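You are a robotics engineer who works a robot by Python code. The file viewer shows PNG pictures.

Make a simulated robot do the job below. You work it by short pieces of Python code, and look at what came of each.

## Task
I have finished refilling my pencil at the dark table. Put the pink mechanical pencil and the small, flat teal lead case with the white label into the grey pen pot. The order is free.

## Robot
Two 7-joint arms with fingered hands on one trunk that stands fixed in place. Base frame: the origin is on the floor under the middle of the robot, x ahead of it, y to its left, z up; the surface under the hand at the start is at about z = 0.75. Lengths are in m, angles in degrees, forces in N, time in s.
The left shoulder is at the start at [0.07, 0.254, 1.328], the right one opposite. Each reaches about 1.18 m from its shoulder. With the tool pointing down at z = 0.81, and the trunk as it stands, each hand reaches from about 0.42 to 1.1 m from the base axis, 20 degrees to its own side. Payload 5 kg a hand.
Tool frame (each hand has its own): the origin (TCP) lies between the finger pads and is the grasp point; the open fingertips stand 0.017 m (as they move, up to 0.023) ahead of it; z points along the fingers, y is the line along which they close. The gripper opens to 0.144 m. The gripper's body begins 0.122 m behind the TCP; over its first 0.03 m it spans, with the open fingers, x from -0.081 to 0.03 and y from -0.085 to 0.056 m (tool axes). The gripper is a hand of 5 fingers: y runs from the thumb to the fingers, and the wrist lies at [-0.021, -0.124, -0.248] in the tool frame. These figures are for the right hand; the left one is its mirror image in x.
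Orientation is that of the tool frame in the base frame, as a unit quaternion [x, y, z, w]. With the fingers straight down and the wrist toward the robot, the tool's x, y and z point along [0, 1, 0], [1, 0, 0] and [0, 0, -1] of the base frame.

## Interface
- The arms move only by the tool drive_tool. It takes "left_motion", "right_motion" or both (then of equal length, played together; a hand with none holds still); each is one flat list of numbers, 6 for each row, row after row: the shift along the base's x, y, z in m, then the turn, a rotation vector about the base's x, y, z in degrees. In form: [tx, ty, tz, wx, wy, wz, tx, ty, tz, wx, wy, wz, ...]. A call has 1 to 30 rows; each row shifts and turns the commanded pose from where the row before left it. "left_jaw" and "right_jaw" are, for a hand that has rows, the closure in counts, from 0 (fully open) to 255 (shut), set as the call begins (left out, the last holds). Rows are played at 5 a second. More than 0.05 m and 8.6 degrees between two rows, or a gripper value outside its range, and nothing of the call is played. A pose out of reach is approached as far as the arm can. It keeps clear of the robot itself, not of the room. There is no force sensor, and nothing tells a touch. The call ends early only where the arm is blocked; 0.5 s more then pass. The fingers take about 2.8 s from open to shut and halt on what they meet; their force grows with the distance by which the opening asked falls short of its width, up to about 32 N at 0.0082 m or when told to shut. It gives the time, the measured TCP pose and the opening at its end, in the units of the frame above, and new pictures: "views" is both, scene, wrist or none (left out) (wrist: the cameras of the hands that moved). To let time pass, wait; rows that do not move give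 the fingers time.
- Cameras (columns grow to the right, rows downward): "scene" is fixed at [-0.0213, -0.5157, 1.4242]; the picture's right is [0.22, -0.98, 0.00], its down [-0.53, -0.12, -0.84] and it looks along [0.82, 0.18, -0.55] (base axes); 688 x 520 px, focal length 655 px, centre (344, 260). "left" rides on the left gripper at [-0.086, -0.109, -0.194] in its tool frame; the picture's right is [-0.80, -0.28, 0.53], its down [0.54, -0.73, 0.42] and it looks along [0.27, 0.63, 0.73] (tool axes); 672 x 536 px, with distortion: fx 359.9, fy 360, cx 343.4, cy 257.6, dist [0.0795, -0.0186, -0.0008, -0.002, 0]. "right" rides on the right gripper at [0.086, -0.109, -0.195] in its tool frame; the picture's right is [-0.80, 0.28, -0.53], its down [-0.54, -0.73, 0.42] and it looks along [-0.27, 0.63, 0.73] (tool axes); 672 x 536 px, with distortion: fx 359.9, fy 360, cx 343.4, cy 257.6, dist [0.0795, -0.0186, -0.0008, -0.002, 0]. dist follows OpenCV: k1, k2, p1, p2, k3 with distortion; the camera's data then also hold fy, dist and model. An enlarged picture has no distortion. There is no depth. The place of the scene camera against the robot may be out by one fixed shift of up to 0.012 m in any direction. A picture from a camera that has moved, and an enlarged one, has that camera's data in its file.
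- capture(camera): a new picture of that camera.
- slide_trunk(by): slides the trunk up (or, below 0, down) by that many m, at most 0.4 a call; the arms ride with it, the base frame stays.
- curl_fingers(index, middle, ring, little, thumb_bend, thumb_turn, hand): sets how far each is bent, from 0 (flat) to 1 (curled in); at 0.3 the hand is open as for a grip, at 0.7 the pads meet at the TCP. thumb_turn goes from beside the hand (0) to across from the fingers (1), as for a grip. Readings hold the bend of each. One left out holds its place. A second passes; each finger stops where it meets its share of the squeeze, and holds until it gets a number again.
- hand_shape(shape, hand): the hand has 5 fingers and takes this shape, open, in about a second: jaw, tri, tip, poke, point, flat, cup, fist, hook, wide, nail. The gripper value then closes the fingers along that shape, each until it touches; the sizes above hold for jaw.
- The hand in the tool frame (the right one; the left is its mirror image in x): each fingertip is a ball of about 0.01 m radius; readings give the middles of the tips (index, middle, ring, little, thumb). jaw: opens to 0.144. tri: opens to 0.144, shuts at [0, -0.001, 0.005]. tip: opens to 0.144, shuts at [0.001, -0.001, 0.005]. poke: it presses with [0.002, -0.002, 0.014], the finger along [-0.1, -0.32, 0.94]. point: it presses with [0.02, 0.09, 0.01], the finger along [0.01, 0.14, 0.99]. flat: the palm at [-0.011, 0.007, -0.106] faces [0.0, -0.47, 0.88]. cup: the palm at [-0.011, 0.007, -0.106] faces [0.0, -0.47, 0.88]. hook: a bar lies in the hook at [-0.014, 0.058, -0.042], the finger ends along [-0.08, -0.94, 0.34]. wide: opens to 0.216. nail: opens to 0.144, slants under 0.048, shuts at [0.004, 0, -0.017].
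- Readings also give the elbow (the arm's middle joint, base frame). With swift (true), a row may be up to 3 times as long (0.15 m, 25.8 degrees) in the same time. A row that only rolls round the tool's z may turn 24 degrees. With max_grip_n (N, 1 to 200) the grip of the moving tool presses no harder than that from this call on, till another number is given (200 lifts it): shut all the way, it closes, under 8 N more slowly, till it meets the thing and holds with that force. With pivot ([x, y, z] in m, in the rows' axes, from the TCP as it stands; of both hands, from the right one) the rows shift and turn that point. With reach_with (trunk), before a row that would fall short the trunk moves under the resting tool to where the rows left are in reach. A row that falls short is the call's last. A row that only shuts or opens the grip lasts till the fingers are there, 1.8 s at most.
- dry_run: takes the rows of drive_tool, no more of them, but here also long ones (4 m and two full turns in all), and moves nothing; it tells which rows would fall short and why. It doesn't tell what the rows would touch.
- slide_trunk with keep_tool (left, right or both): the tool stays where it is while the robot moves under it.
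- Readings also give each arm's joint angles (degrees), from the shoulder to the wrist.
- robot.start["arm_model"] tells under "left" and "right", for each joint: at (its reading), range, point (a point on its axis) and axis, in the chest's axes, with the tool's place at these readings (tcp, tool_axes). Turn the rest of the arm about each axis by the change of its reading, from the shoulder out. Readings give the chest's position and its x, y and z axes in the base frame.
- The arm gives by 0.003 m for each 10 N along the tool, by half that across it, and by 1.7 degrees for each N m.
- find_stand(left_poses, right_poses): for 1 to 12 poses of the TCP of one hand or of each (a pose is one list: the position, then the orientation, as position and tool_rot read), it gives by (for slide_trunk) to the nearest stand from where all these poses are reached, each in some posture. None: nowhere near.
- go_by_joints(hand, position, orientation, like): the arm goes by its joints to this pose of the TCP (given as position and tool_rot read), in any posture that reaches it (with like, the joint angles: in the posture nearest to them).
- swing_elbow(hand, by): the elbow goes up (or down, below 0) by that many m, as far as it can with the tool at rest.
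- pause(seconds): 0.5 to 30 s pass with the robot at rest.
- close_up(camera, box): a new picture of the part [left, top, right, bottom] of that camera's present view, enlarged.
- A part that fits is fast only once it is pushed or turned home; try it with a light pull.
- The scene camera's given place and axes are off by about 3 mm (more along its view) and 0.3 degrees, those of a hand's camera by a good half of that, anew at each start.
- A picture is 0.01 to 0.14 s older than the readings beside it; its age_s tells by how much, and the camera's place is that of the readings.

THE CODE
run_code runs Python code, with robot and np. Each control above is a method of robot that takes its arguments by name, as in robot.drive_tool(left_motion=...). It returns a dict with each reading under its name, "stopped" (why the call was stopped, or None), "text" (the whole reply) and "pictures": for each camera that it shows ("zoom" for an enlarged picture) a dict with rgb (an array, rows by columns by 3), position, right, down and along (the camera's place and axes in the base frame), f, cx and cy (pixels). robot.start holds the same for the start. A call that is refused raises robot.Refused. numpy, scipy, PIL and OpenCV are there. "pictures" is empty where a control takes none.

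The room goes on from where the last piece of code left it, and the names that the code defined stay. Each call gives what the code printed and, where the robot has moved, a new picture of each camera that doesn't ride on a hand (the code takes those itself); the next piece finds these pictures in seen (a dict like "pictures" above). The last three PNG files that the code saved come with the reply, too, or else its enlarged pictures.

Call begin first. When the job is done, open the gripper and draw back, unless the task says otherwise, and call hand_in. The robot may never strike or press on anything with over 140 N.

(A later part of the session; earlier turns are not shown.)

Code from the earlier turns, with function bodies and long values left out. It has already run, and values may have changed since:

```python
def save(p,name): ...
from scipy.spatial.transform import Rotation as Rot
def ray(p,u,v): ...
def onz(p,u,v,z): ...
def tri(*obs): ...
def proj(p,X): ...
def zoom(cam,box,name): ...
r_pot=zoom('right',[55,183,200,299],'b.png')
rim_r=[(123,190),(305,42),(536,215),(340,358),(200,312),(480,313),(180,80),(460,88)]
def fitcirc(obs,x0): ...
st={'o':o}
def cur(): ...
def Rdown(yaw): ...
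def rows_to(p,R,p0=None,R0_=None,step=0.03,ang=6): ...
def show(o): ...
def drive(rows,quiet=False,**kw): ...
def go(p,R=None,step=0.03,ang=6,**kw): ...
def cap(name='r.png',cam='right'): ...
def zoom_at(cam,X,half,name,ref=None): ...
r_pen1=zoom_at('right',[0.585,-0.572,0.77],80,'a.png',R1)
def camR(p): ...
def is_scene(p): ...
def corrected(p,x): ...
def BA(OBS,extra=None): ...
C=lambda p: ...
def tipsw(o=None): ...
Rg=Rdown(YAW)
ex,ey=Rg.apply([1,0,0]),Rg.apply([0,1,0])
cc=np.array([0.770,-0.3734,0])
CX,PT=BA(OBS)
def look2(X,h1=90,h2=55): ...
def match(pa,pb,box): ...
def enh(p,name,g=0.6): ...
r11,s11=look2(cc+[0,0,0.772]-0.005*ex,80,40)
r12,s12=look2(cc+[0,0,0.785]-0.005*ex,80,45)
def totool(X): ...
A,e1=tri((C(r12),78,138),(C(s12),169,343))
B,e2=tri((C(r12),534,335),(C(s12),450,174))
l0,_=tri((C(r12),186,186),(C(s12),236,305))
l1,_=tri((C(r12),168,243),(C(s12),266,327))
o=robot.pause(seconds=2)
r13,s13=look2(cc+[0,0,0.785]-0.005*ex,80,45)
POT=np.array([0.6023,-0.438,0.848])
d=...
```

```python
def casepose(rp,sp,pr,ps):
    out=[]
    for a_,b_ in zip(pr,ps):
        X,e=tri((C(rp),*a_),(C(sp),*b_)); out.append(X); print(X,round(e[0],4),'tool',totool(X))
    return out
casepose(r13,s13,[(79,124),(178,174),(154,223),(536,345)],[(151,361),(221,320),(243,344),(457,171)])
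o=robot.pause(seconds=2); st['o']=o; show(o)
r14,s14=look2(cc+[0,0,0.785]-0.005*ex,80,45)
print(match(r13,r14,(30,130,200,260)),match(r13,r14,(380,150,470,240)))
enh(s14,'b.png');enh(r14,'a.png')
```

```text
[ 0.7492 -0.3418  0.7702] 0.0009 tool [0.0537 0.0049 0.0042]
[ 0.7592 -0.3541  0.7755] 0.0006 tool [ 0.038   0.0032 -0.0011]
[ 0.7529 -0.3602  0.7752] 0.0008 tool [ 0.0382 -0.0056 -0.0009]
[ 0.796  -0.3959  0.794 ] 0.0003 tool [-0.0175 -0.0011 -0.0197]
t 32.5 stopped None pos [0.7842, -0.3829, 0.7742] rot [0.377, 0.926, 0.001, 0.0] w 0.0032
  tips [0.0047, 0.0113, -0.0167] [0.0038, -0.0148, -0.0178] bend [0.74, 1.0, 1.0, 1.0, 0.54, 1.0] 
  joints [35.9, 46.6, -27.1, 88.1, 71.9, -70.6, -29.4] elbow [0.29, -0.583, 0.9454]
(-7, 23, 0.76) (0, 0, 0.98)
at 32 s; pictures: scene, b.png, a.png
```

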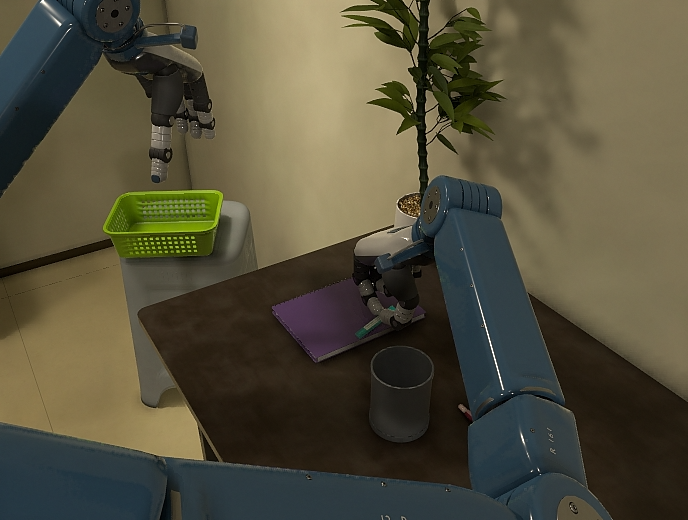

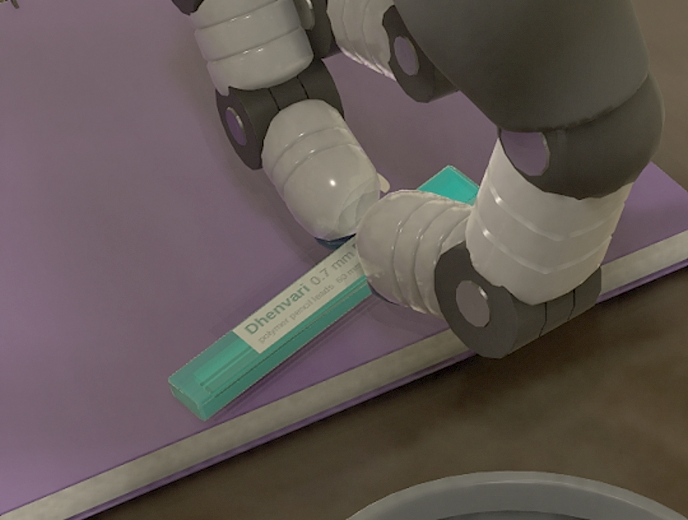

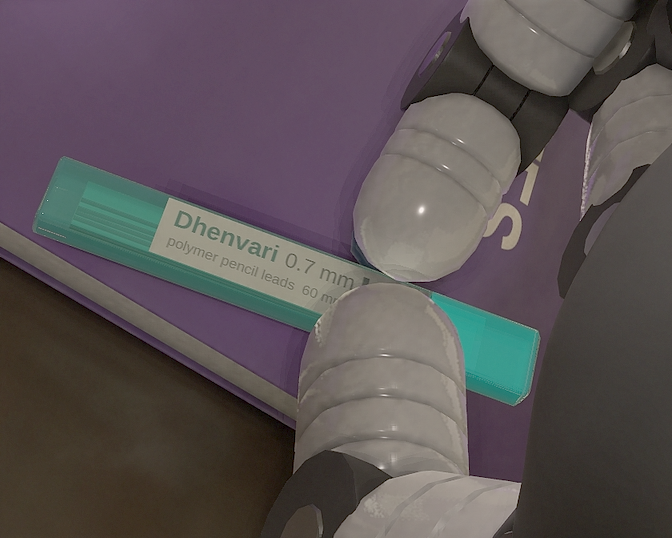

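```python
d=0.005*ey+[0,0,0.004]
o=drive([d[0],d[1],d[2],0,0,0]*4)
Xv=cc+[0,0,0.795]+0.02*ey
r15,s15=look2(Xv,85,48); enh(r15,'c.png')
o=robot.pause(seconds=2); st['o']=o; show(o)
r16,s16=look2(Xv,85,48)
enh(s16,'b.png');enh(r16,'a.png')
```

```text
t 33.7 stopped None pos [0.7979, -0.3684, 0.7908] rot [0.377, 0.926, 0.0, 0.0] w 0.0032
  tips [0.0047, 0.0113, -0.0167] [0.0038, -0.0148, -0.0178] bend [0.74, 1.0, 1.0, 1.0, 0.54, 1.0] 
  joints [38.7, 45.0, -28.0, 87.2, 71.0, -72.1, -28.2] elbow [0.3071, -0.5742, 0.9473]
t 35.7 stopped None pos [0.7984, -0.3684, 0.7907] rot [0.377, 0.926, 0.001, 0.0] w 0.0032
  tips [0.0047, 0.0113, -0.0167] [0.0038, -0.0148, -0.0178] bend [0.74, 1.0, 1.0, 1.0, 0.54, 1.0] 
  joints [38.7, 44.9, -28.0, 87.2, 70.9, -72.1, -28.2] elbow [0.3094, -0.5747, 0.9511]
at 36 s; pictures: scene, c.png, b.png, a.png
```

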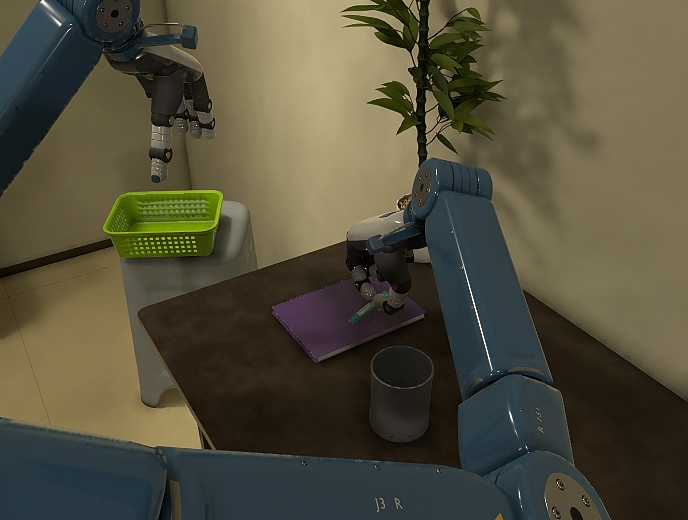

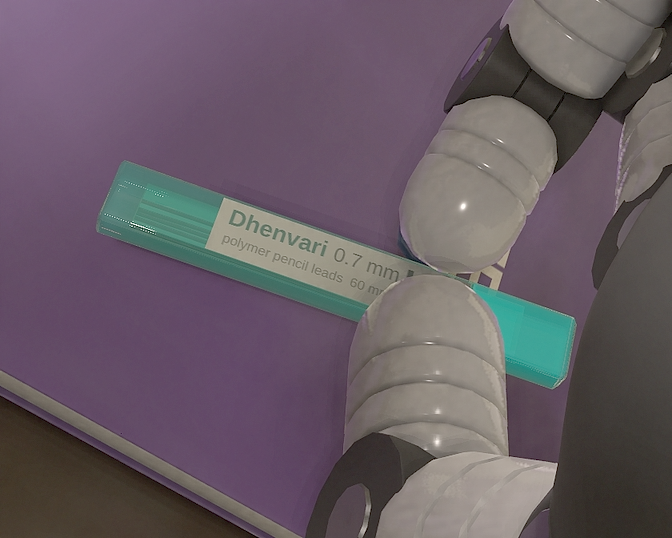

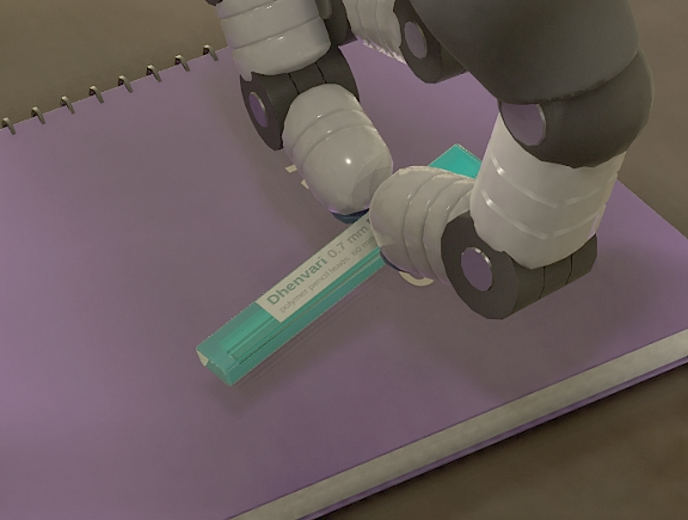

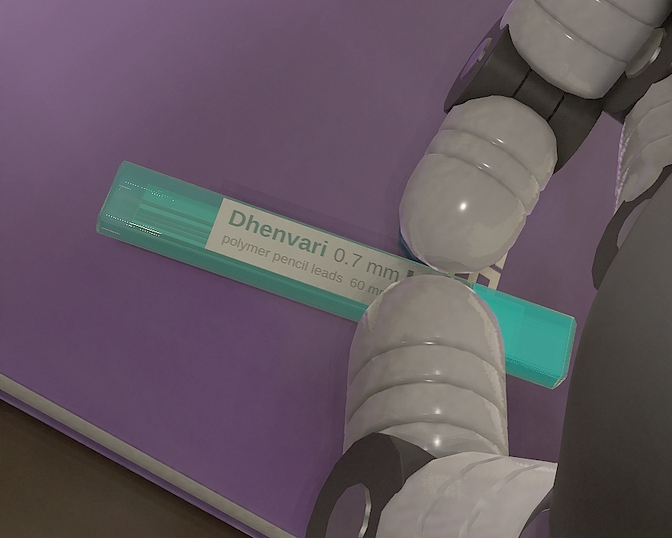

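```python
P=casepose(r16,s16,[(122,160),(222,196),(206,248),(576,318)],[(196,347),(256,301),(279,322),(457,144)])
Rp=Rdown(90)*Rot.from_euler('y',-55,degrees=True)
p1=np.array([0.795,-0.37,0.89]); p2=np.array([0.70,-0.405,0.925]); p3=np.array([0.607,-0.436,0.925])
Rm=Rdown(65)*Rot.from_euler('y',-28,degrees=True)
rw1=rows_to(p1,Rg,step=0.012); rw2=rows_to(p2,Rm,p1,Rg,step=0.012,ang=3.5); rw3=rows_to(p3,Rp,p2,Rm,step=0.012,ang=3.5)
print(len(rw1+rw2+rw3)//6)
print(robot.dry_run(right_motion=rows_to(p1,Rg,step=1)+rows_to(p2,Rm,p1,Rg,step=1,ang=90)+rows_to(p3,Rp,p2,Rm,step=1,ang=90)+[0,0,-0.07,0,0,0])['text'])
o=drive(rw1+rw2)
R_=cap('r.png')
```

```text
[ 0.7602 -0.3312  0.7844] 0.0002 tool [ 0.0533 -0.0001  0.0063]
[ 0.7714 -0.342   0.7906] 0.0004 tool [0.0378 0.     0.0002]
[ 0.7665 -0.3486  0.7894] 0.0 tool [ 0.0366 -0.0081  0.0013]
[ 0.8158 -0.3783  0.8074] 0.0005 tool [-0.0194  0.0051 -0.0167]
30
every row is in reach
right fingertips at the last pose, as now bent (base frame): [[0.59, -0.424, 0.86], [0.546, -0.439, 0.911], [0.551, -0.442, 0.936], [0.555, -0.443, 0.954], [0.589, -0.45, 0.862]]
t 39.9 stopped None pos [0.6986, -0.4048, 0.9251] rot [0.212, 0.947, -0.053, 0.236] w 0.0032
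  tips [0.0047, 0.0113, -0.0167] [0.0029, -0.0149, -0.0179] bend [0.74, 1.0, 1.0, 1.0, 0.54, 1.0] 
  joints [25.6, 64.9, -17.1, 117.2, 73.0, -63.8, -40.7] elbow [0.1883, -0.6717, 1.0245]
at 40 s; pictures: scene, r.png
```

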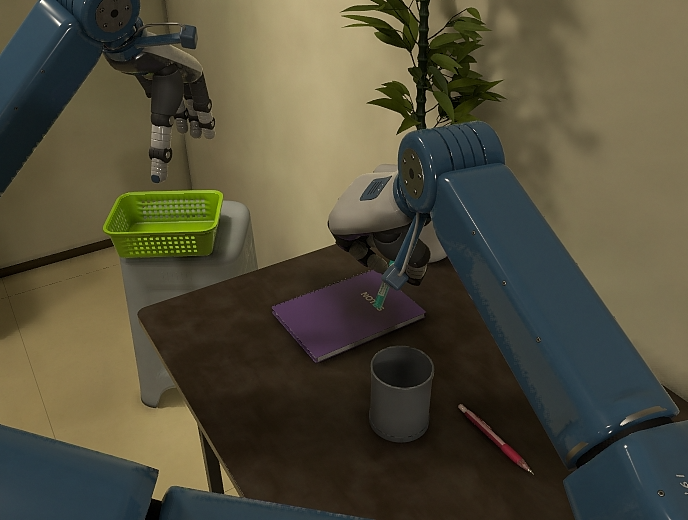

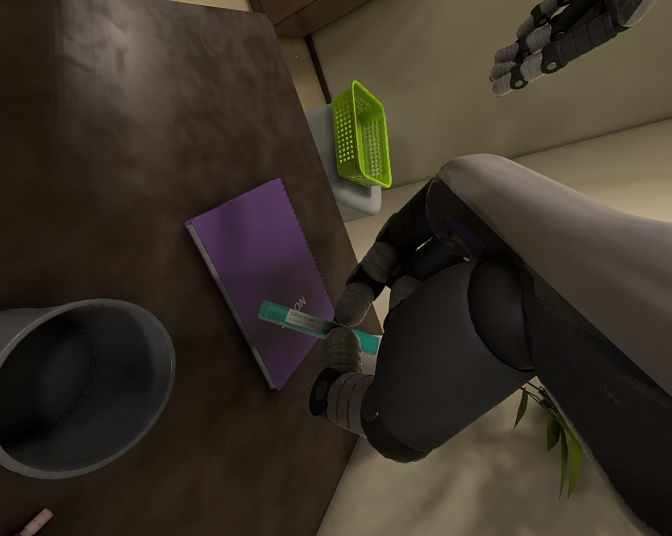

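```python
p3=np.array([0.617,-0.435,0.915])
o=go(p3,Rp,step=0.012,ang=3.5)
R_=cap('r.png')
r17,s17=look2([0.602,-0.438,0.865],150,70)
enh(s17,'b.png');enh(r17,'a.png')
```

```text
t 42.4 stopped None pos [0.6171, -0.4354, 0.9153] rot [-0.001, 0.886, 0.002, 0.464] w 0.0032
  tips [0.0047, 0.0113, -0.0167] [0.0029, -0.0149, -0.0179] bend [0.74, 1.0, 1.0, 1.0, 0.54, 1.0] 
  joints [-24.9, 61.8, 25.7, 125.1, 96.2, -45.1, -99.0] elbow [0.0116, -0.6754, 0.9965]
at 42 s; pictures: scene, r.png, b.png, a.png
```

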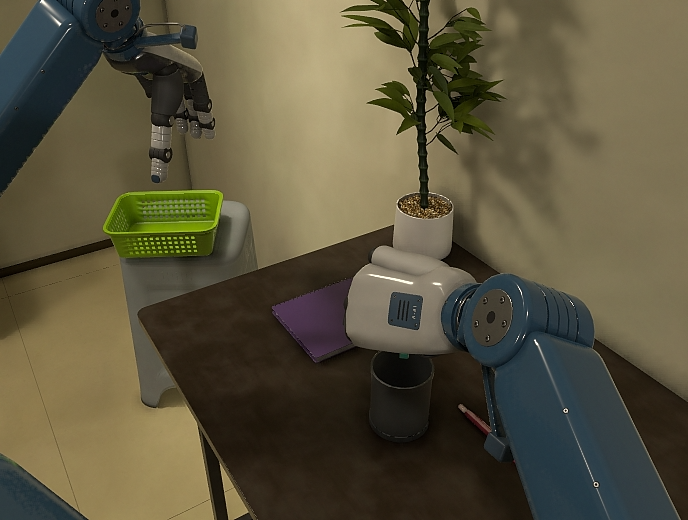

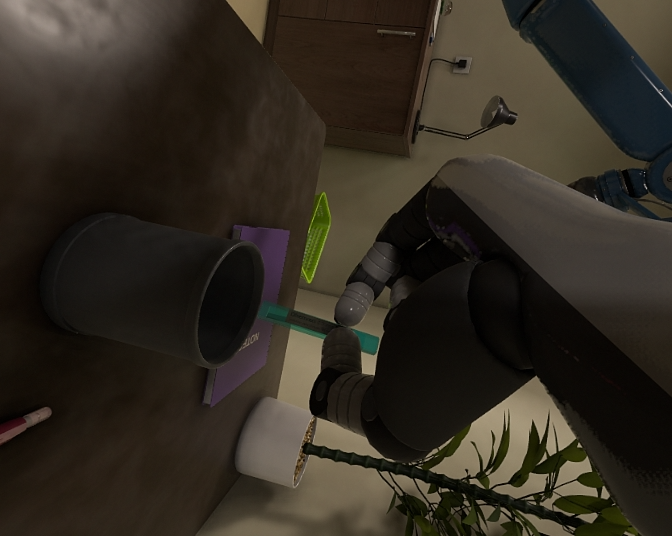

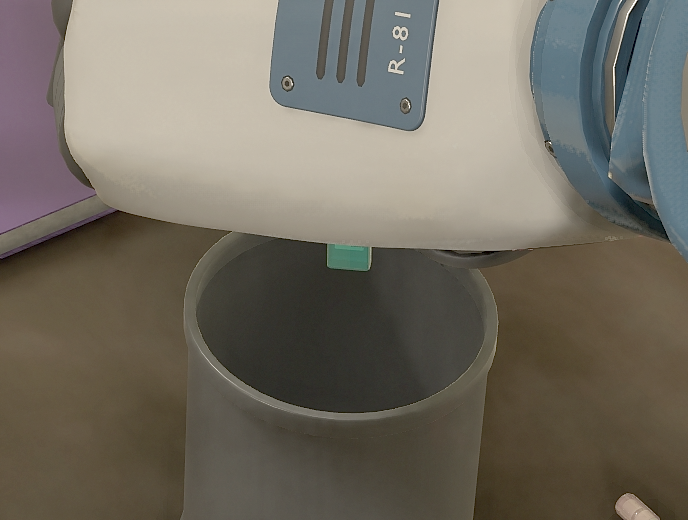

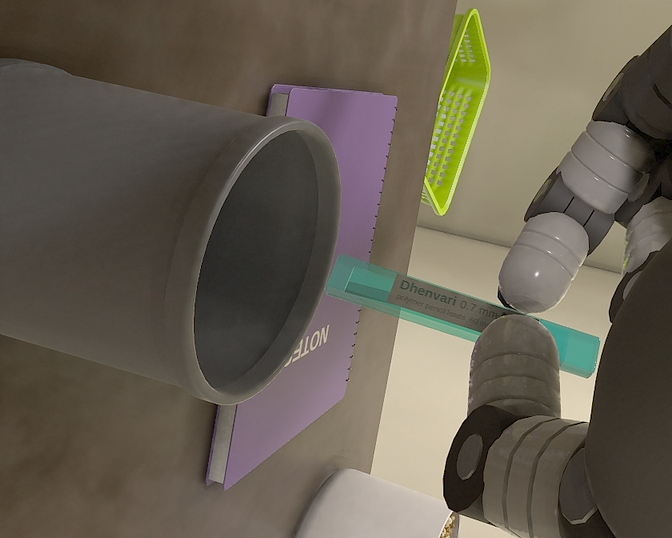

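```python
print('end',tri((C(r17),333,274),(C(s17),349,268)))
print('rim',fitcirc([(C(r17),[(290,116),(340,200),(225,404),(310,320)]),(C(s17),[(184,312),(498,322),(340,420),(230,388),(450,390)])],[0.6,-0.44,0.85,0.04]))
o=drive([0,0.0004,-0.008,0,0,0]*5)
r18=zoom_at('right',[0.602,-0.438,0.855],130,'a.png'); enh(r18,'a.png')
```

```text
end (array([ 0.5971, -0.4405,  0.8675]), [0.0002890790940323584, 0.00028907909403234276])
rim (array([ 0.6032, -0.4373,  0.8466,  0.041 ]), np.float64(0.0011244534473121223))
t 43.9 stopped None pos [0.6183, -0.4317, 0.8749] rot [0.001, 0.887, 0.0, 0.462] w 0.0032
  tips [0.0053, 0.0103, -0.0157] [0.0049, -0.0147, -0.0165] bend [0.75, 1.0, 1.0, 1.0, 0.54, 1.0] 
  joints [-24.9, 60.2, 21.4, 123.5, 94.9, -42.7, -102.1] elbow [0.0053, -0.6669, 0.9832]
at 44 s; pictures: scene, a.png
```

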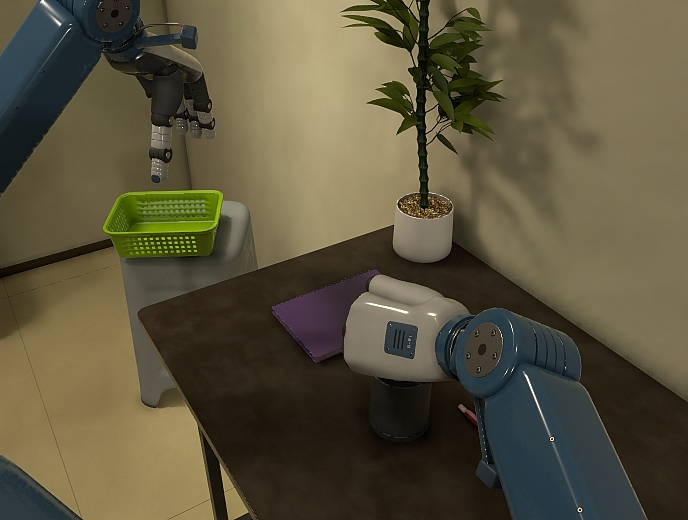

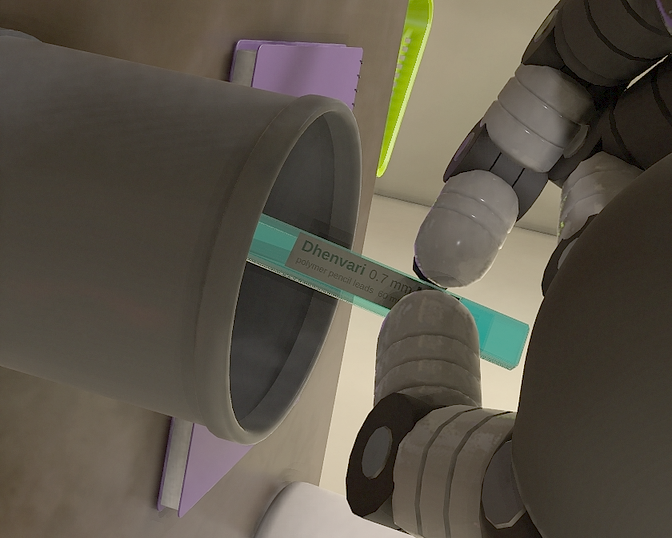

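```python
o=drive([0,-0.0007,-0.0043,0,0,0]*3)
r19=zoom_at('right',[0.602,-0.438,0.855],130,'a.png'); enh(r19,'a.png')
```

```text
t 44.8 stopped None pos [0.6187, -0.4332, 0.8621] rot [0.001, 0.887, 0.0, 0.462] w 0.0025
  tips [0.0053, 0.0103, -0.0157] [0.0049, -0.0147, -0.0165] bend [0.75, 1.0, 1.0, 1.0, 0.54, 1.0] 
  joints [-24.7, 59.4, 20.3, 122.5, 95.0, -42.4, -103.9] elbow [0.0028, -0.6617, 0.9768]
at 45 s; pictures: scene, a.png
```

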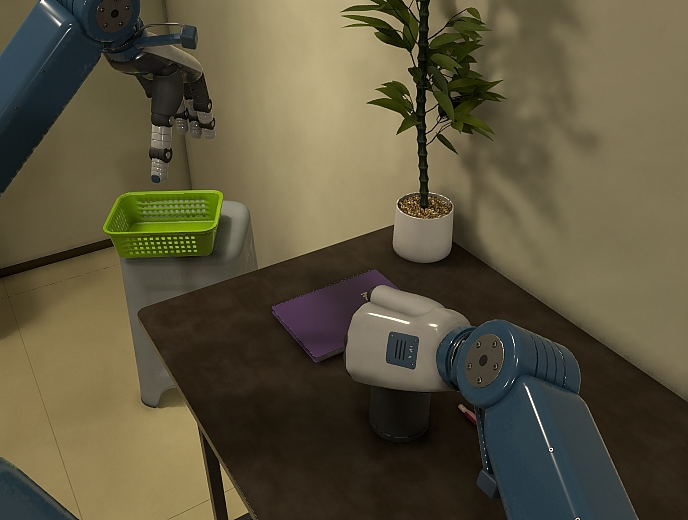

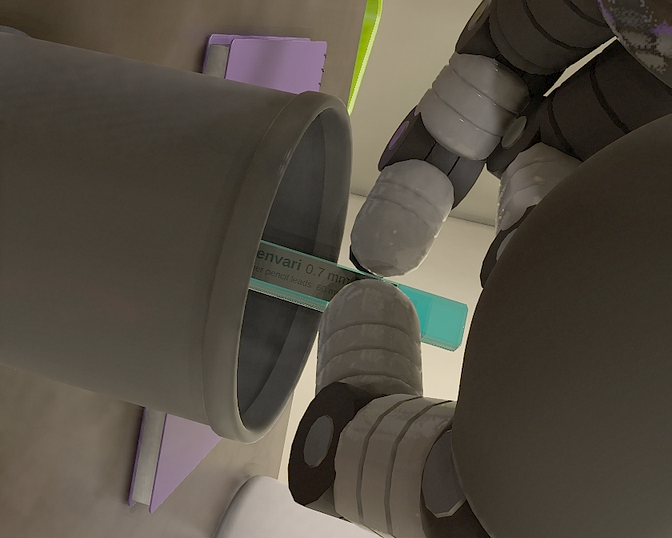

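```python
o=drive([0,0,-0.0015,0,0,0]*2)
o=drive([0.0]*6*4,right_jaw=218)
o=robot.pause(seconds=0.7); st['o']=o
r20=zoom_at('right',[0.602,-0.438,0.855],130,'a.png'); enh(r20,'a.png')
```

```text
t 45.4 stopped None pos [0.6164, -0.435, 0.8577] rot [0.0, 0.887, 0.0, 0.462] w 0.0025
  tips [0.0053, 0.0103, -0.0157] [0.0049, -0.0147, -0.0165] bend [0.75, 1.0, 1.0, 1.0, 0.54, 1.0] 
  joints [-25.0, 59.1, 20.3, 122.5, 95.0, -42.4, -104.3] elbow [0.0028, -0.6636, 0.9756]
t 47.4 stopped None pos [0.6166, -0.435, 0.8579] rot [0.001, 0.887, 0.0, 0.462] w 0.0211
  tips [0.0035, 0.0207, -0.0154] [0.0031, -0.0221, -0.0182] bend [0.72, 0.93, 0.95, 0.96, 0.49, 1.0] 
  joints [-24.9, 59.2, 20.3, 122.5, 95.0, -42.4, -104.2] elbow [0.0028, -0.6636, 0.9756]
at 48 s; pictures: scene, a.png
```

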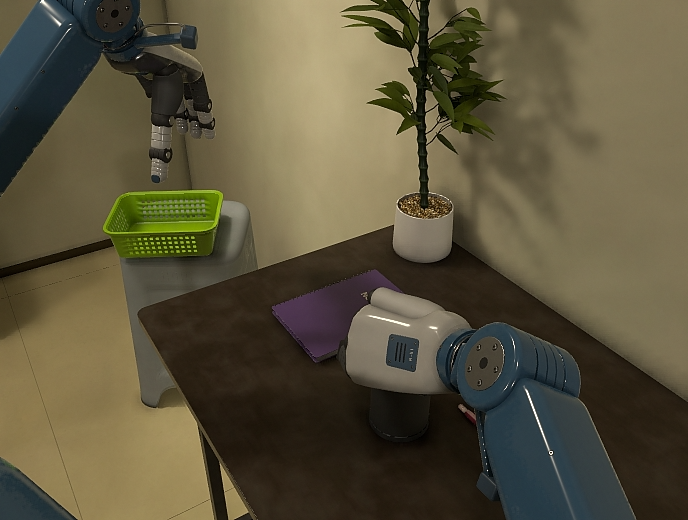

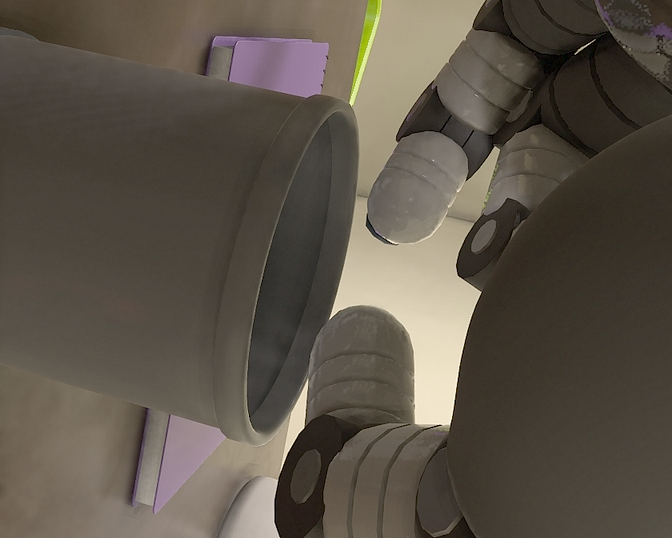

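```python
o=drive([0,0,0.02,0,0,0]*4)
o=go([0.68,-0.47,0.96],Rdown(30),step=0.03,ang=6)
R21=cap('r.png')
r21=zoom_at('right',[0.602,-0.438,0.82],100,'a.png',R21); enh(r21,'a.png',0.5)
```

```text
t 49.3 stopped None pos [0.6181, -0.4347, 0.938] rot [0.001, 0.887, 0.001, 0.461] w 0.0211
  tips [0.0035, 0.0207, -0.0154] [0.0031, -0.0221, -0.0182] bend [0.72, 0.93, 0.95, 0.96, 0.49, 1.0] 
  joints [-25.0, 63.8, 28.0, 125.8, 97.0, -45.9, -96.1] elbow [0.0183, -0.6825, 1.0078]
t 52.7 stopped None pos [0.6789, -0.4694, 0.9603] rot [0.501, 0.865, -0.002, 0.0] w 0.0211
  tips [0.0035, 0.0207, -0.0154] [0.0031, -0.0221, -0.0182] bend [0.72, 0.93, 0.95, 0.96, 0.49, 1.0] 
  joints [-28.5, 111.3, 17.1, 108.4, 109.3, -35.4, -8.6] elbow [0.1868, -0.6859, 1.339]
at 53 s; pictures: scene, r.png, a.png
```

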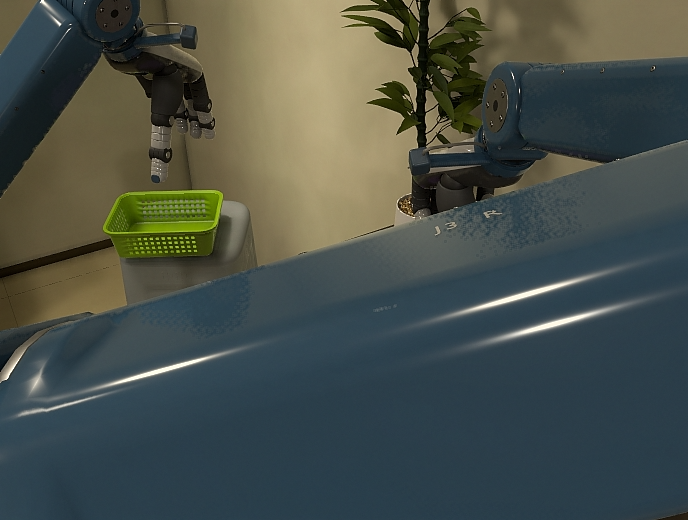

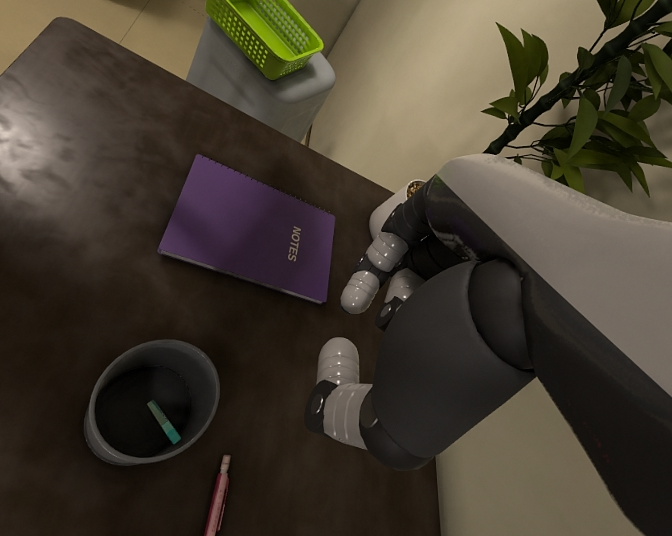

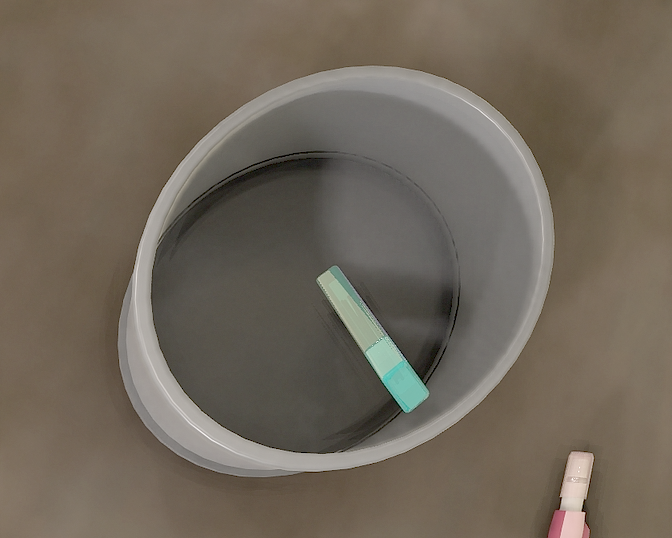

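```python
print('case foot',onz(C(r21),330,275,0.755),'top',onz(C(r21),415,400,0.818))
print('pot',fitcirc([(C(r21),[(370,66),(554,235),(320,471),(134,280),(230,115),(490,395),(510,120)]),(C(r_pot),rim_r)],[0.6,-0.44,0.85,0.04]))
for n,(u,v) in dict(g0=(350,291),g1=(456,341)).items():
    X=onz(C(r_pen1),u,v,0.757); print(n,X,np.linalg.norm(X[:2]-PT['tip'][:2]))
o=robot.swing_elbow(hand='right',by=-0.25); st['o']=o; show(o)
dp=PT['cap']-PT['tip']; dp[2]=0; dp/=np.linalg.norm(dp)
YP=np.degrees(np.arctan2(dp[1],dp[0]))-90; Rq=Rdown(YP); ex,ey=Rq.apply([1,0,0]),Rq.apply([0,1,0])
pc=PT['tip']+0.041*dp; pc[2]=0
G=pc-0.004*ex+0.001*ey
print(YP,G)
pa=np.array([G[0],G[1],0.93])
print(robot.dry_run(right_motion=rows_to(pa,Rq,step=1,ang=100)+[0,0,-0.185,0,0,0])['text'])
```

```text
case foot [ 0.6129 -0.4359  0.755 ] top [ 0.604  -0.4727  0.818 ]
pot (array([ 0.6039, -0.4381,  0.8451,  0.0413]), np.float64(0.0013926553738932285))
g0 [ 0.5825 -0.5779  0.757 ] 0.053002400879371706
g1 [ 0.5639 -0.5994  0.757 ] 0.024621342368082576
t 55.1 stopped None pos [0.6787, -0.4699, 0.9601] rot [0.5, 0.866, -0.003, 0.001] w 0.0211
  tips [0.0035, 0.0207, -0.0154] [0.0031, -0.0221, -0.0182] bend [0.72, 0.93, 0.95, 0.96, 0.49, 1.0] 
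  joints [-65.3, 99.5, 64.5, 108.5, 95.1, -50.8, -3.8] elbow [0.1735, -0.7082, 1.2286]
-44.36499122958849 [ 0.5729 -0.5909  0.    ]
every row is in reach
right fingertips at the last pose, as now bent (base frame): [[0.591, -0.602, 0.762], [0.559, -0.595, 0.814], [0.541, -0.608, 0.825], [0.529, -0.618, 0.834], [0.559, -0.573, 0.764]]
at 55 s; pictures: scene
```

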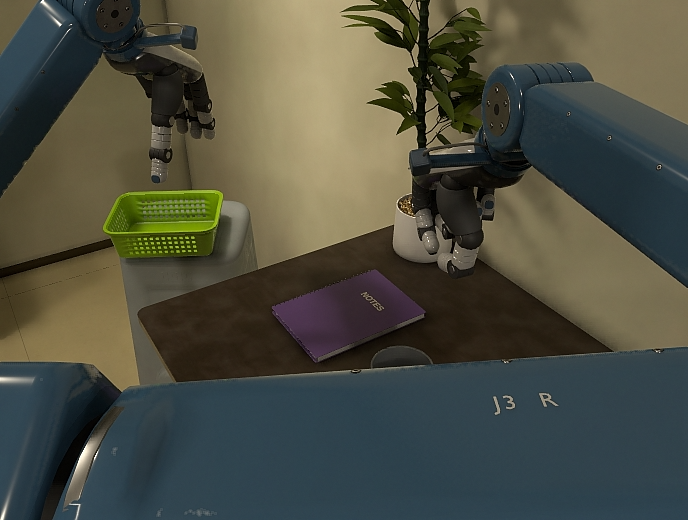

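```python
o=go([0.62,-0.54,0.97],Rdown(-10))
o=robot.go_by_joints(hand='right',position=[float(G[0]),float(G[1]),0.95],orientation=[float(x) for x in Rq.as_quat()],like=[0,70,5,128,40,-95,65]); st['o']=o; show(o)
print(o['chest position'])
R22=cap('r.png')
```

```text
t 57.0 stopped None pos [0.6193, -0.5399, 0.9704] rot [0.766, 0.643, 0.003, 0.001] w 0.0211
  tips [0.0035, 0.0207, -0.0154] [0.0031, -0.0221, -0.0182] bend [0.72, 0.93, 0.95, 0.96, 0.49, 1.0] 
  joints [-54.6, 88.5, 58.3, 121.3, 65.6, -65.3, 45.1] elbow [0.0952, -0.7207, 1.1935]
t 61.0 stopped None pos [0.5725, -0.5904, 0.9506] rot [0.922, 0.386, 0.0, -0.001] w 0.0211
  tips [0.0035, 0.0207, -0.0154] [0.0029, -0.0212, -0.0183] bend [0.72, 0.93, 0.95, 0.96, 0.49, 1.0] 
  joints [-1.0, 70.4, 14.0, 125.8, 44.4, -98.9, 66.2] elbow [0.1014, -0.697, 1.0482]
[0.0055, -0.004, 1.1992]
at 61 s; pictures: scene, r.png
```

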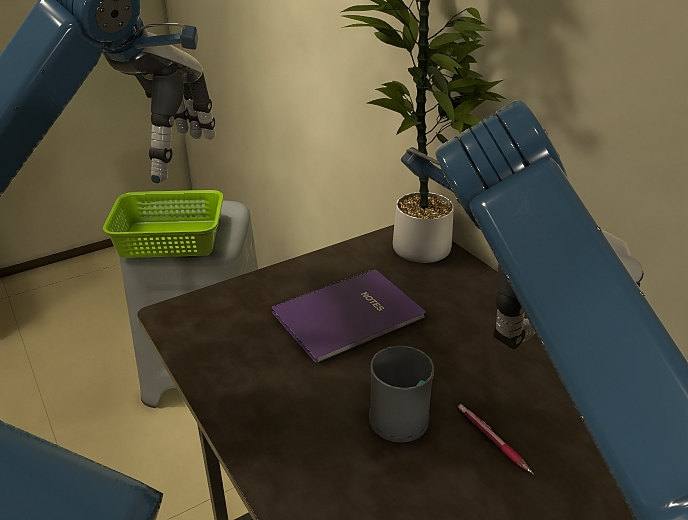

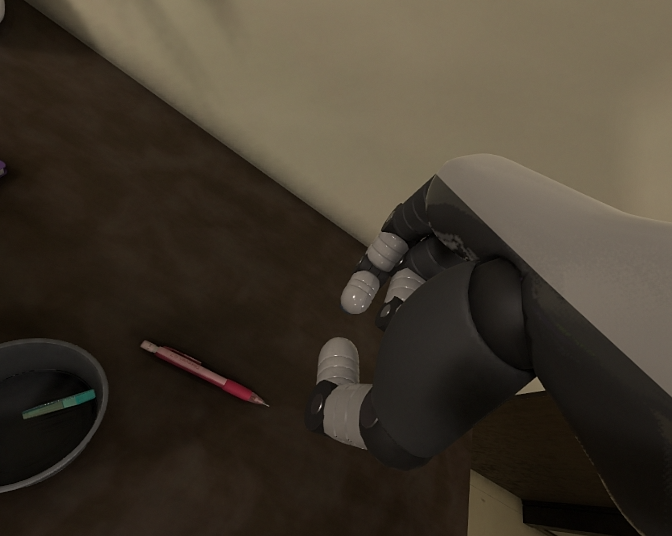

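```python
pc=PT['tip']+0.044*dp; pc[2]=0
G=pc-0.004*ex+0.001*ey
o=go([G[0],G[1],0.80],Rq,step=0.025,right_jaw=214)
o=go([G[0],G[1],0.768],Rq,step=0.01)
r23,s23=look2(pc+[0,0,0.762]+0.012*ex,130,60); enh(r23,'a.png'); enh(s23,'b.png')
a,b=tipsw(); print((a-pc)@ey,(b-pc)@ey,(a-pc)@ex,(b-pc)@ex)
for p in (C(r23),C(s23)): print([proj(p,X).round() for X in (PT['tip'],PT['cap'],PT['clip'],a,b)])
```

```text
t 62.9 stopped None pos [0.5761, -0.589, 0.7994] rot [0.921, 0.39, -0.003, 0.001] w 0.0223
  tips [0.0036, 0.0225, -0.0146] [0.0033, -0.0237, -0.0176] bend [0.72, 0.93, 0.95, 0.96, 0.49, 1.0] 
  joints [-9.6, 62.3, 6.9, 122.2, 29.9, -87.1, 67.0] elbow [0.0715, -0.6705, 0.9834]
t 64.2 stopped None pos [0.5739, -0.589, 0.7693] rot [0.922, 0.387, 0.001, 0.001] w 0.0223
  tips [0.0036, 0.0225, -0.0146] [0.0033, -0.0237, -0.0176] bend [0.72, 0.93, 0.95, 0.96, 0.49, 1.0] 
  joints [-11.0, 60.8, 5.3, 120.8, 27.1, -84.3, 68.0] elbow [0.0592, -0.6632, 0.9689]
0.022899400626013724 -0.02330873703260431 -0.0014057341429894383 -0.0016318160620033587
[array([495., 384.]), array([ 27., 107.]), array([243., 206.]), array([453., 198.]), array([406., 365.])]
[array([519., 453.]), array([97., 57.]), array([278., 196.]), array([472., 191.]), array([322., 269.])]
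at 64 s; pictures: scene, a.png, b.png
```

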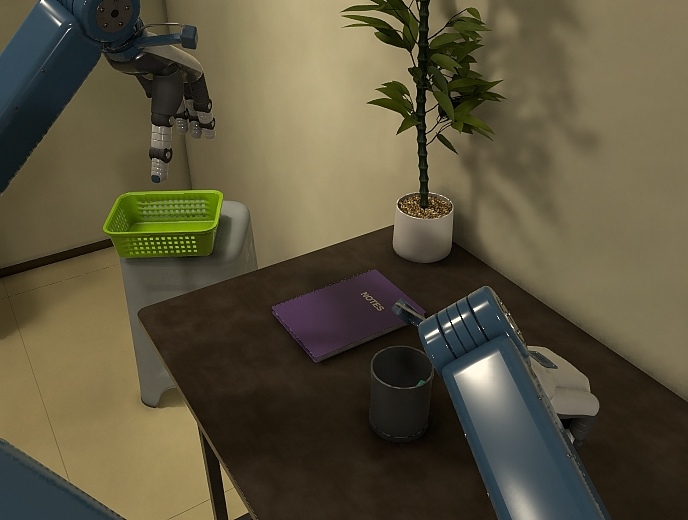

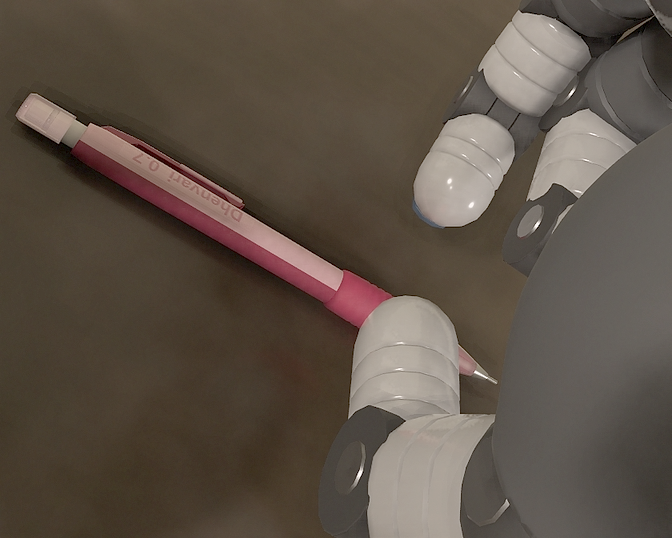

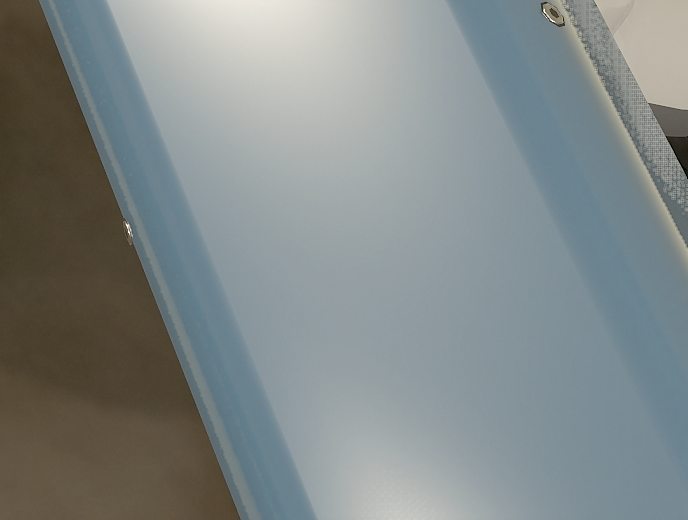

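```python
o=drive([0.0002,0.0002,-0.006,0,0,0]*3)
BOX=[160,230,420,437]
ra=zoom('right',BOX,'a.png')
for i in range(6):
    z0=st['o']['right_position'][2]
    o=drive([0,0,-0.0015,0,0,0]+[0.0]*6,quiet=True)
    rb=zoom('right',BOX,'a.png')
    m=match(ra,rb,(60,90,200,200))
    print(i,o['right_position'],o['right_fingertips'][0],o['right_fingertips'][4],m)
    ra=rb
    if o['right_position'][2]<0.7455 or (i>=2 and abs(m[0])+abs(m[1])<=1): break
enh(rb,'a.png')
```

```text
t 65.2 stopped None pos [0.5749, -0.5891, 0.7496] rot [0.922, 0.387, 0.001, 0.001] w 0.0223
  tips [0.0036, 0.0225, -0.0146] [0.0033, -0.0237, -0.0176] bend [0.72, 0.93, 0.95, 0.96, 0.49, 1.0] 
  joints [-11.2, 59.7, 4.0, 119.7, 25.4, -82.8, 68.1] elbow [0.0612, -0.6583, 0.965]
0 [0.5745, -0.5892, 0.7482] [0.0036, 0.0225, -0.0146] [0.0033, -0.0237, -0.0176] (1, -3, 0.99)
1 [0.5745, -0.5892, 0.7461] [0.0036, 0.0225, -0.0146] [0.0033, -0.0237, -0.0176] (3, 0, 0.99)
2 [0.5748, -0.5895, 0.7446] [0.0036, 0.0225, -0.0146] [0.0033, -0.0237, -0.0176] (2, -4, 1.0)
at 67 s; pictures: scene, a.png
```

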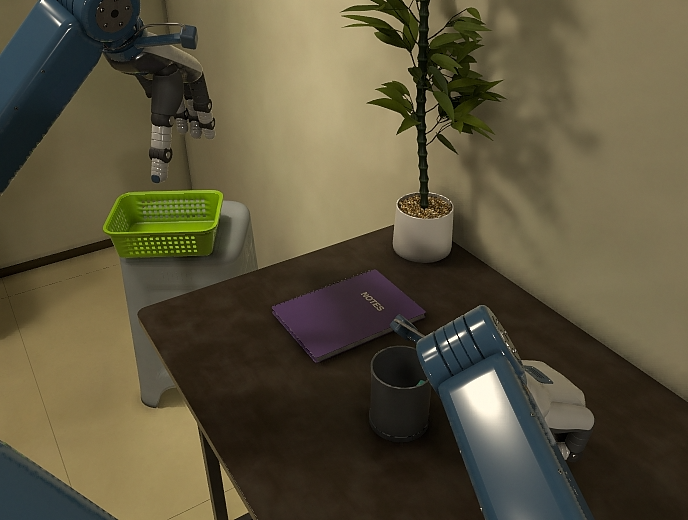

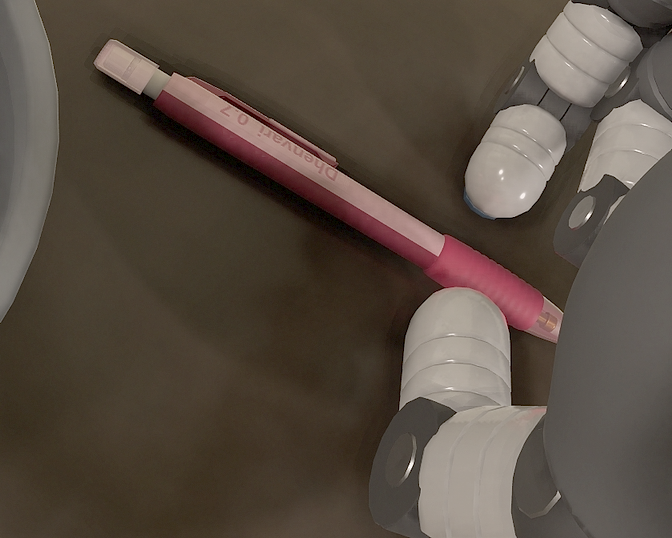

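```python
for i in range(2):
    o=drive([0,0,-0.0012,0,0,0]+[0.0]*6,quiet=True)
    rb=zoom('right',BOX,'a.png')
    m=match(ra,rb,(60,30,260,160)); m2=match(ra,rb,(470,120,560,210))
    print(i,o['right_position'],o['right_fingertips'][0],o['right_fingertips'][4],m,m2)
    ra=rb
    if o['right_fingertips'][0]!=[0.0036, 0.0225, -0.0146] or o['right_fingertips'][4]!=[0.0033, -0.0237, -0.0176]: break
enh(rb,'a.png')
```

```text
0 [0.5747, -0.5895, 0.7444] [0.0047, 0.022, -0.0166] [0.0033, -0.0237, -0.0176] (0, -1, 1.0) (0, 0, 1.0)
at 68 s; pictures: scene, a.png
```

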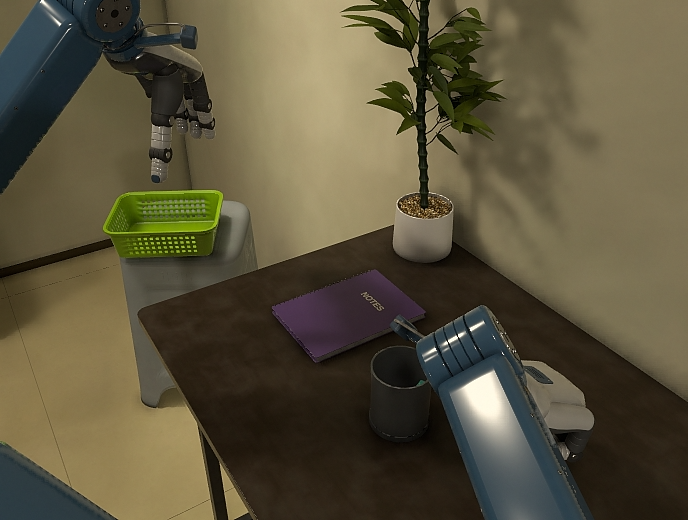

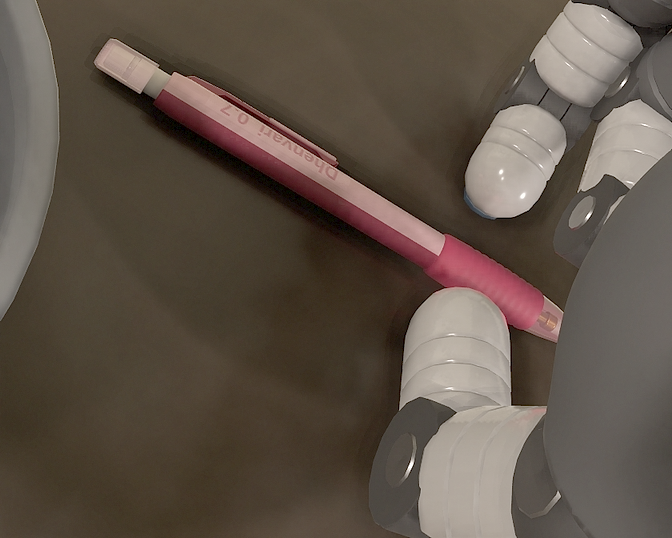

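```python
o=drive([0,0,0.0006,0,0,0]+[0.0]*12,right_jaw=255,max_grip_n=5)
o=robot.pause(seconds=0.6); st['o']=o; show(o)
rb=zoom('right',BOX,'a.png'); enh(rb,'a.png')
o=drive([0,0,0.004,0,0,0]*2+[0,0,0.008,0,0,0])
rc=zoom('right',BOX,'b.png'); enh(rc,'b.png')
o=robot.pause(seconds=1.5); st['o']=o; show(o)
rd=zoom('right',BOX,'c.png'); enh(rd,'c.png')
```

```text
t 69.8 stopped None pos [0.5745, -0.5894, 0.7443] rot [0.922, 0.387, 0.002, 0.001] w 0.0041
  tips [0.0039, 0.0104, -0.0161] [0.0036, -0.0142, -0.0178] bend [0.75, 0.99, 1.0, 1.0, 0.54, 1.0] 
  joints [-11.3, 59.4, 3.7, 119.4, 25.0, -82.4, 68.1] elbow [0.058, -0.6597, 0.9627]
t 70.4 stopped None pos [0.5745, -0.5895, 0.7443] rot [0.922, 0.387, 0.002, 0.001] w 0.0041
  tips [0.0039, 0.0104, -0.0161] [0.0036, -0.0142, -0.0178] bend [0.75, 1.0, 1.0, 1.0, 0.54, 1.0] 
  joints [-11.3, 59.4, 3.7, 119.4, 25.0, -82.4, 68.1] elbow [0.058, -0.6597, 0.9627]
t 71.4 stopped None pos [0.5761, -0.5884, 0.7614] rot [0.922, 0.387, 0.002, 0.001] w 0.0037
  tips [0.0039, 0.0104, -0.0161] [0.0036, -0.0142, -0.0178] bend [0.74, 1.0, 1.0, 1.0, 0.54, 1.0] 
  joints [-10.8, 60.0, 4.8, 120.3, 26.3, -83.8, 67.8] elbow [0.0615, -0.6602, 0.9665]
t 72.9 stopped None pos [0.5759, -0.5886, 0.7609] rot [0.922, 0.387, 0.001, 0.001] w 0.0037
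  tips [0.0039, 0.0104, -0.0161] [0.0036, -0.0142, -0.0178] bend [0.74, 1.0, 1.0, 1.0, 0.54, 1.0] 
  joints [-10.8, 60.0, 4.7, 120.3, 26.3, -83.8, 67.8] elbow [0.0615, -0.6602, 0.9665]
at 73 s; pictures: scene, a.png, b.png, c.png
```

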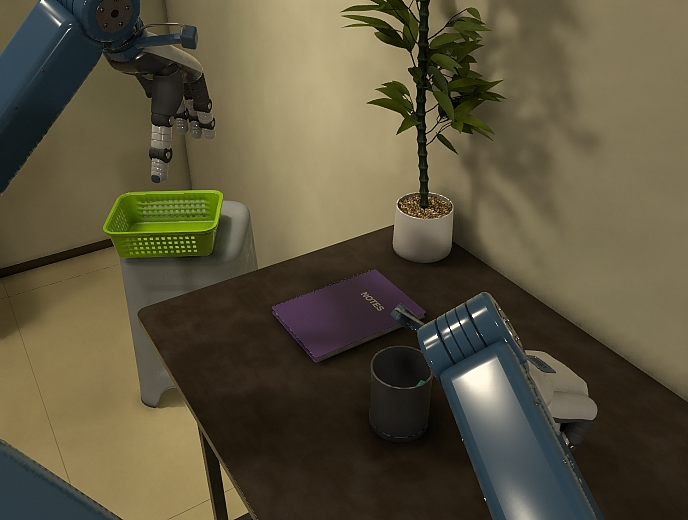

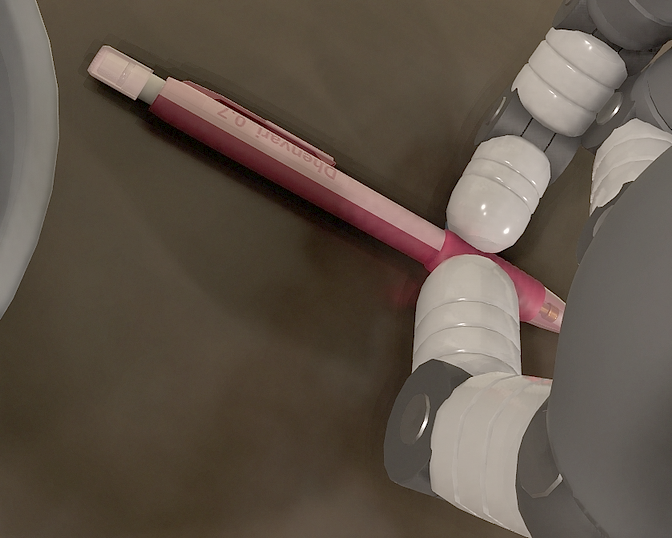

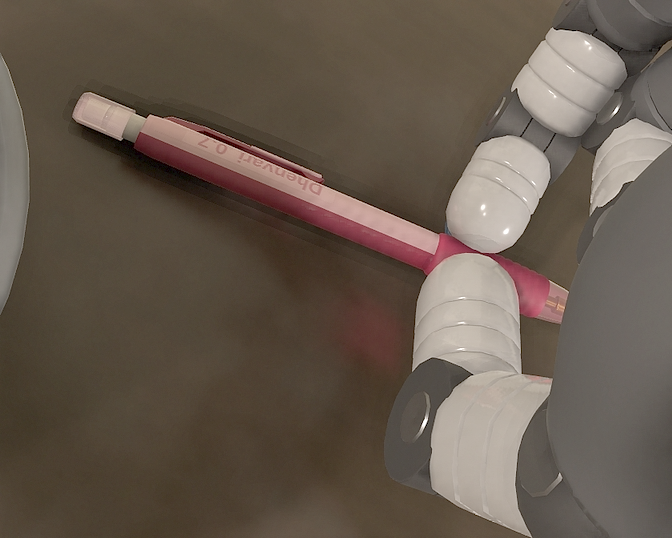

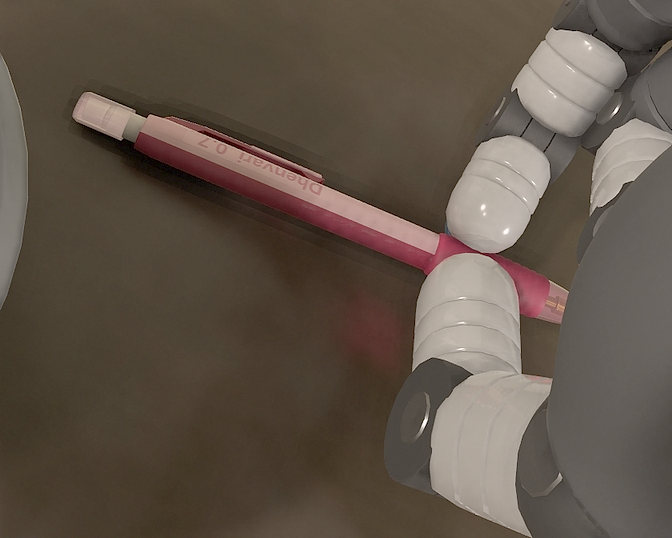

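```python
PIN=np.array([0.004,-0.002,-0.0105])
def capend(p,u,v,L=0.095):
    pp,R=cur(); c=pp+R.apply(PIN); o_,d=ray(C(p),u,v); m=o_-c
    bq=m@d; disc=bq*bq-(m@m-L*L)
    return [o_+d*(-bq+s*np.sqrt(max(disc,0))) for s in(-1,1)],disc
E,dsc=capend(rd,78,106); print(E,[totool(e) for e in E],dsc)
o=drive([0,0,0.0075,0,0,0]*4)
rc=zoom('right',BOX,'b.png'); enh(rc,'b.png')
o=robot.pause(seconds=1.5); st['o']=o; show(o)
rd=zoom('right',BOX,'c.png'); enh(rd,'c.png')
```

```text
[array([ 0.6211, -0.5028,  0.7928]), array([ 0.64  , -0.5179,  0.7453])] [array([ 0.0929, -0.0277, -0.0318]), array([ 0.0953, -0.0038,  0.0157])] 0.0007089891096461881
t 74.1 stopped None pos [0.5758, -0.5895, 0.7895] rot [0.922, 0.387, 0.002, 0.001] w 0.0037
  tips [0.0039, 0.0104, -0.0161] [0.0036, -0.0142, -0.0178] bend [0.74, 1.0, 1.0, 1.0, 0.54, 1.0] 
  joints [-10.3, 61.8, 6.7, 122.0, 29.0, -86.2, 67.7] elbow [0.0676, -0.6685, 0.9773]
t 75.6 stopped None pos [0.5759, -0.5896, 0.7898] rot [0.922, 0.387, 0.001, 0.001] w 0.0037
  tips [0.0039, 0.0104, -0.0161] [0.0036, -0.0142, -0.0178] bend [0.74, 1.0, 1.0, 1.0, 0.54, 1.0] 
  joints [-10.2, 61.8, 6.7, 122.0, 29.0, -86.3, 67.7] elbow [0.0676, -0.6685, 0.9773]
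at 76 s; pictures: scene, b.png, c.png
```

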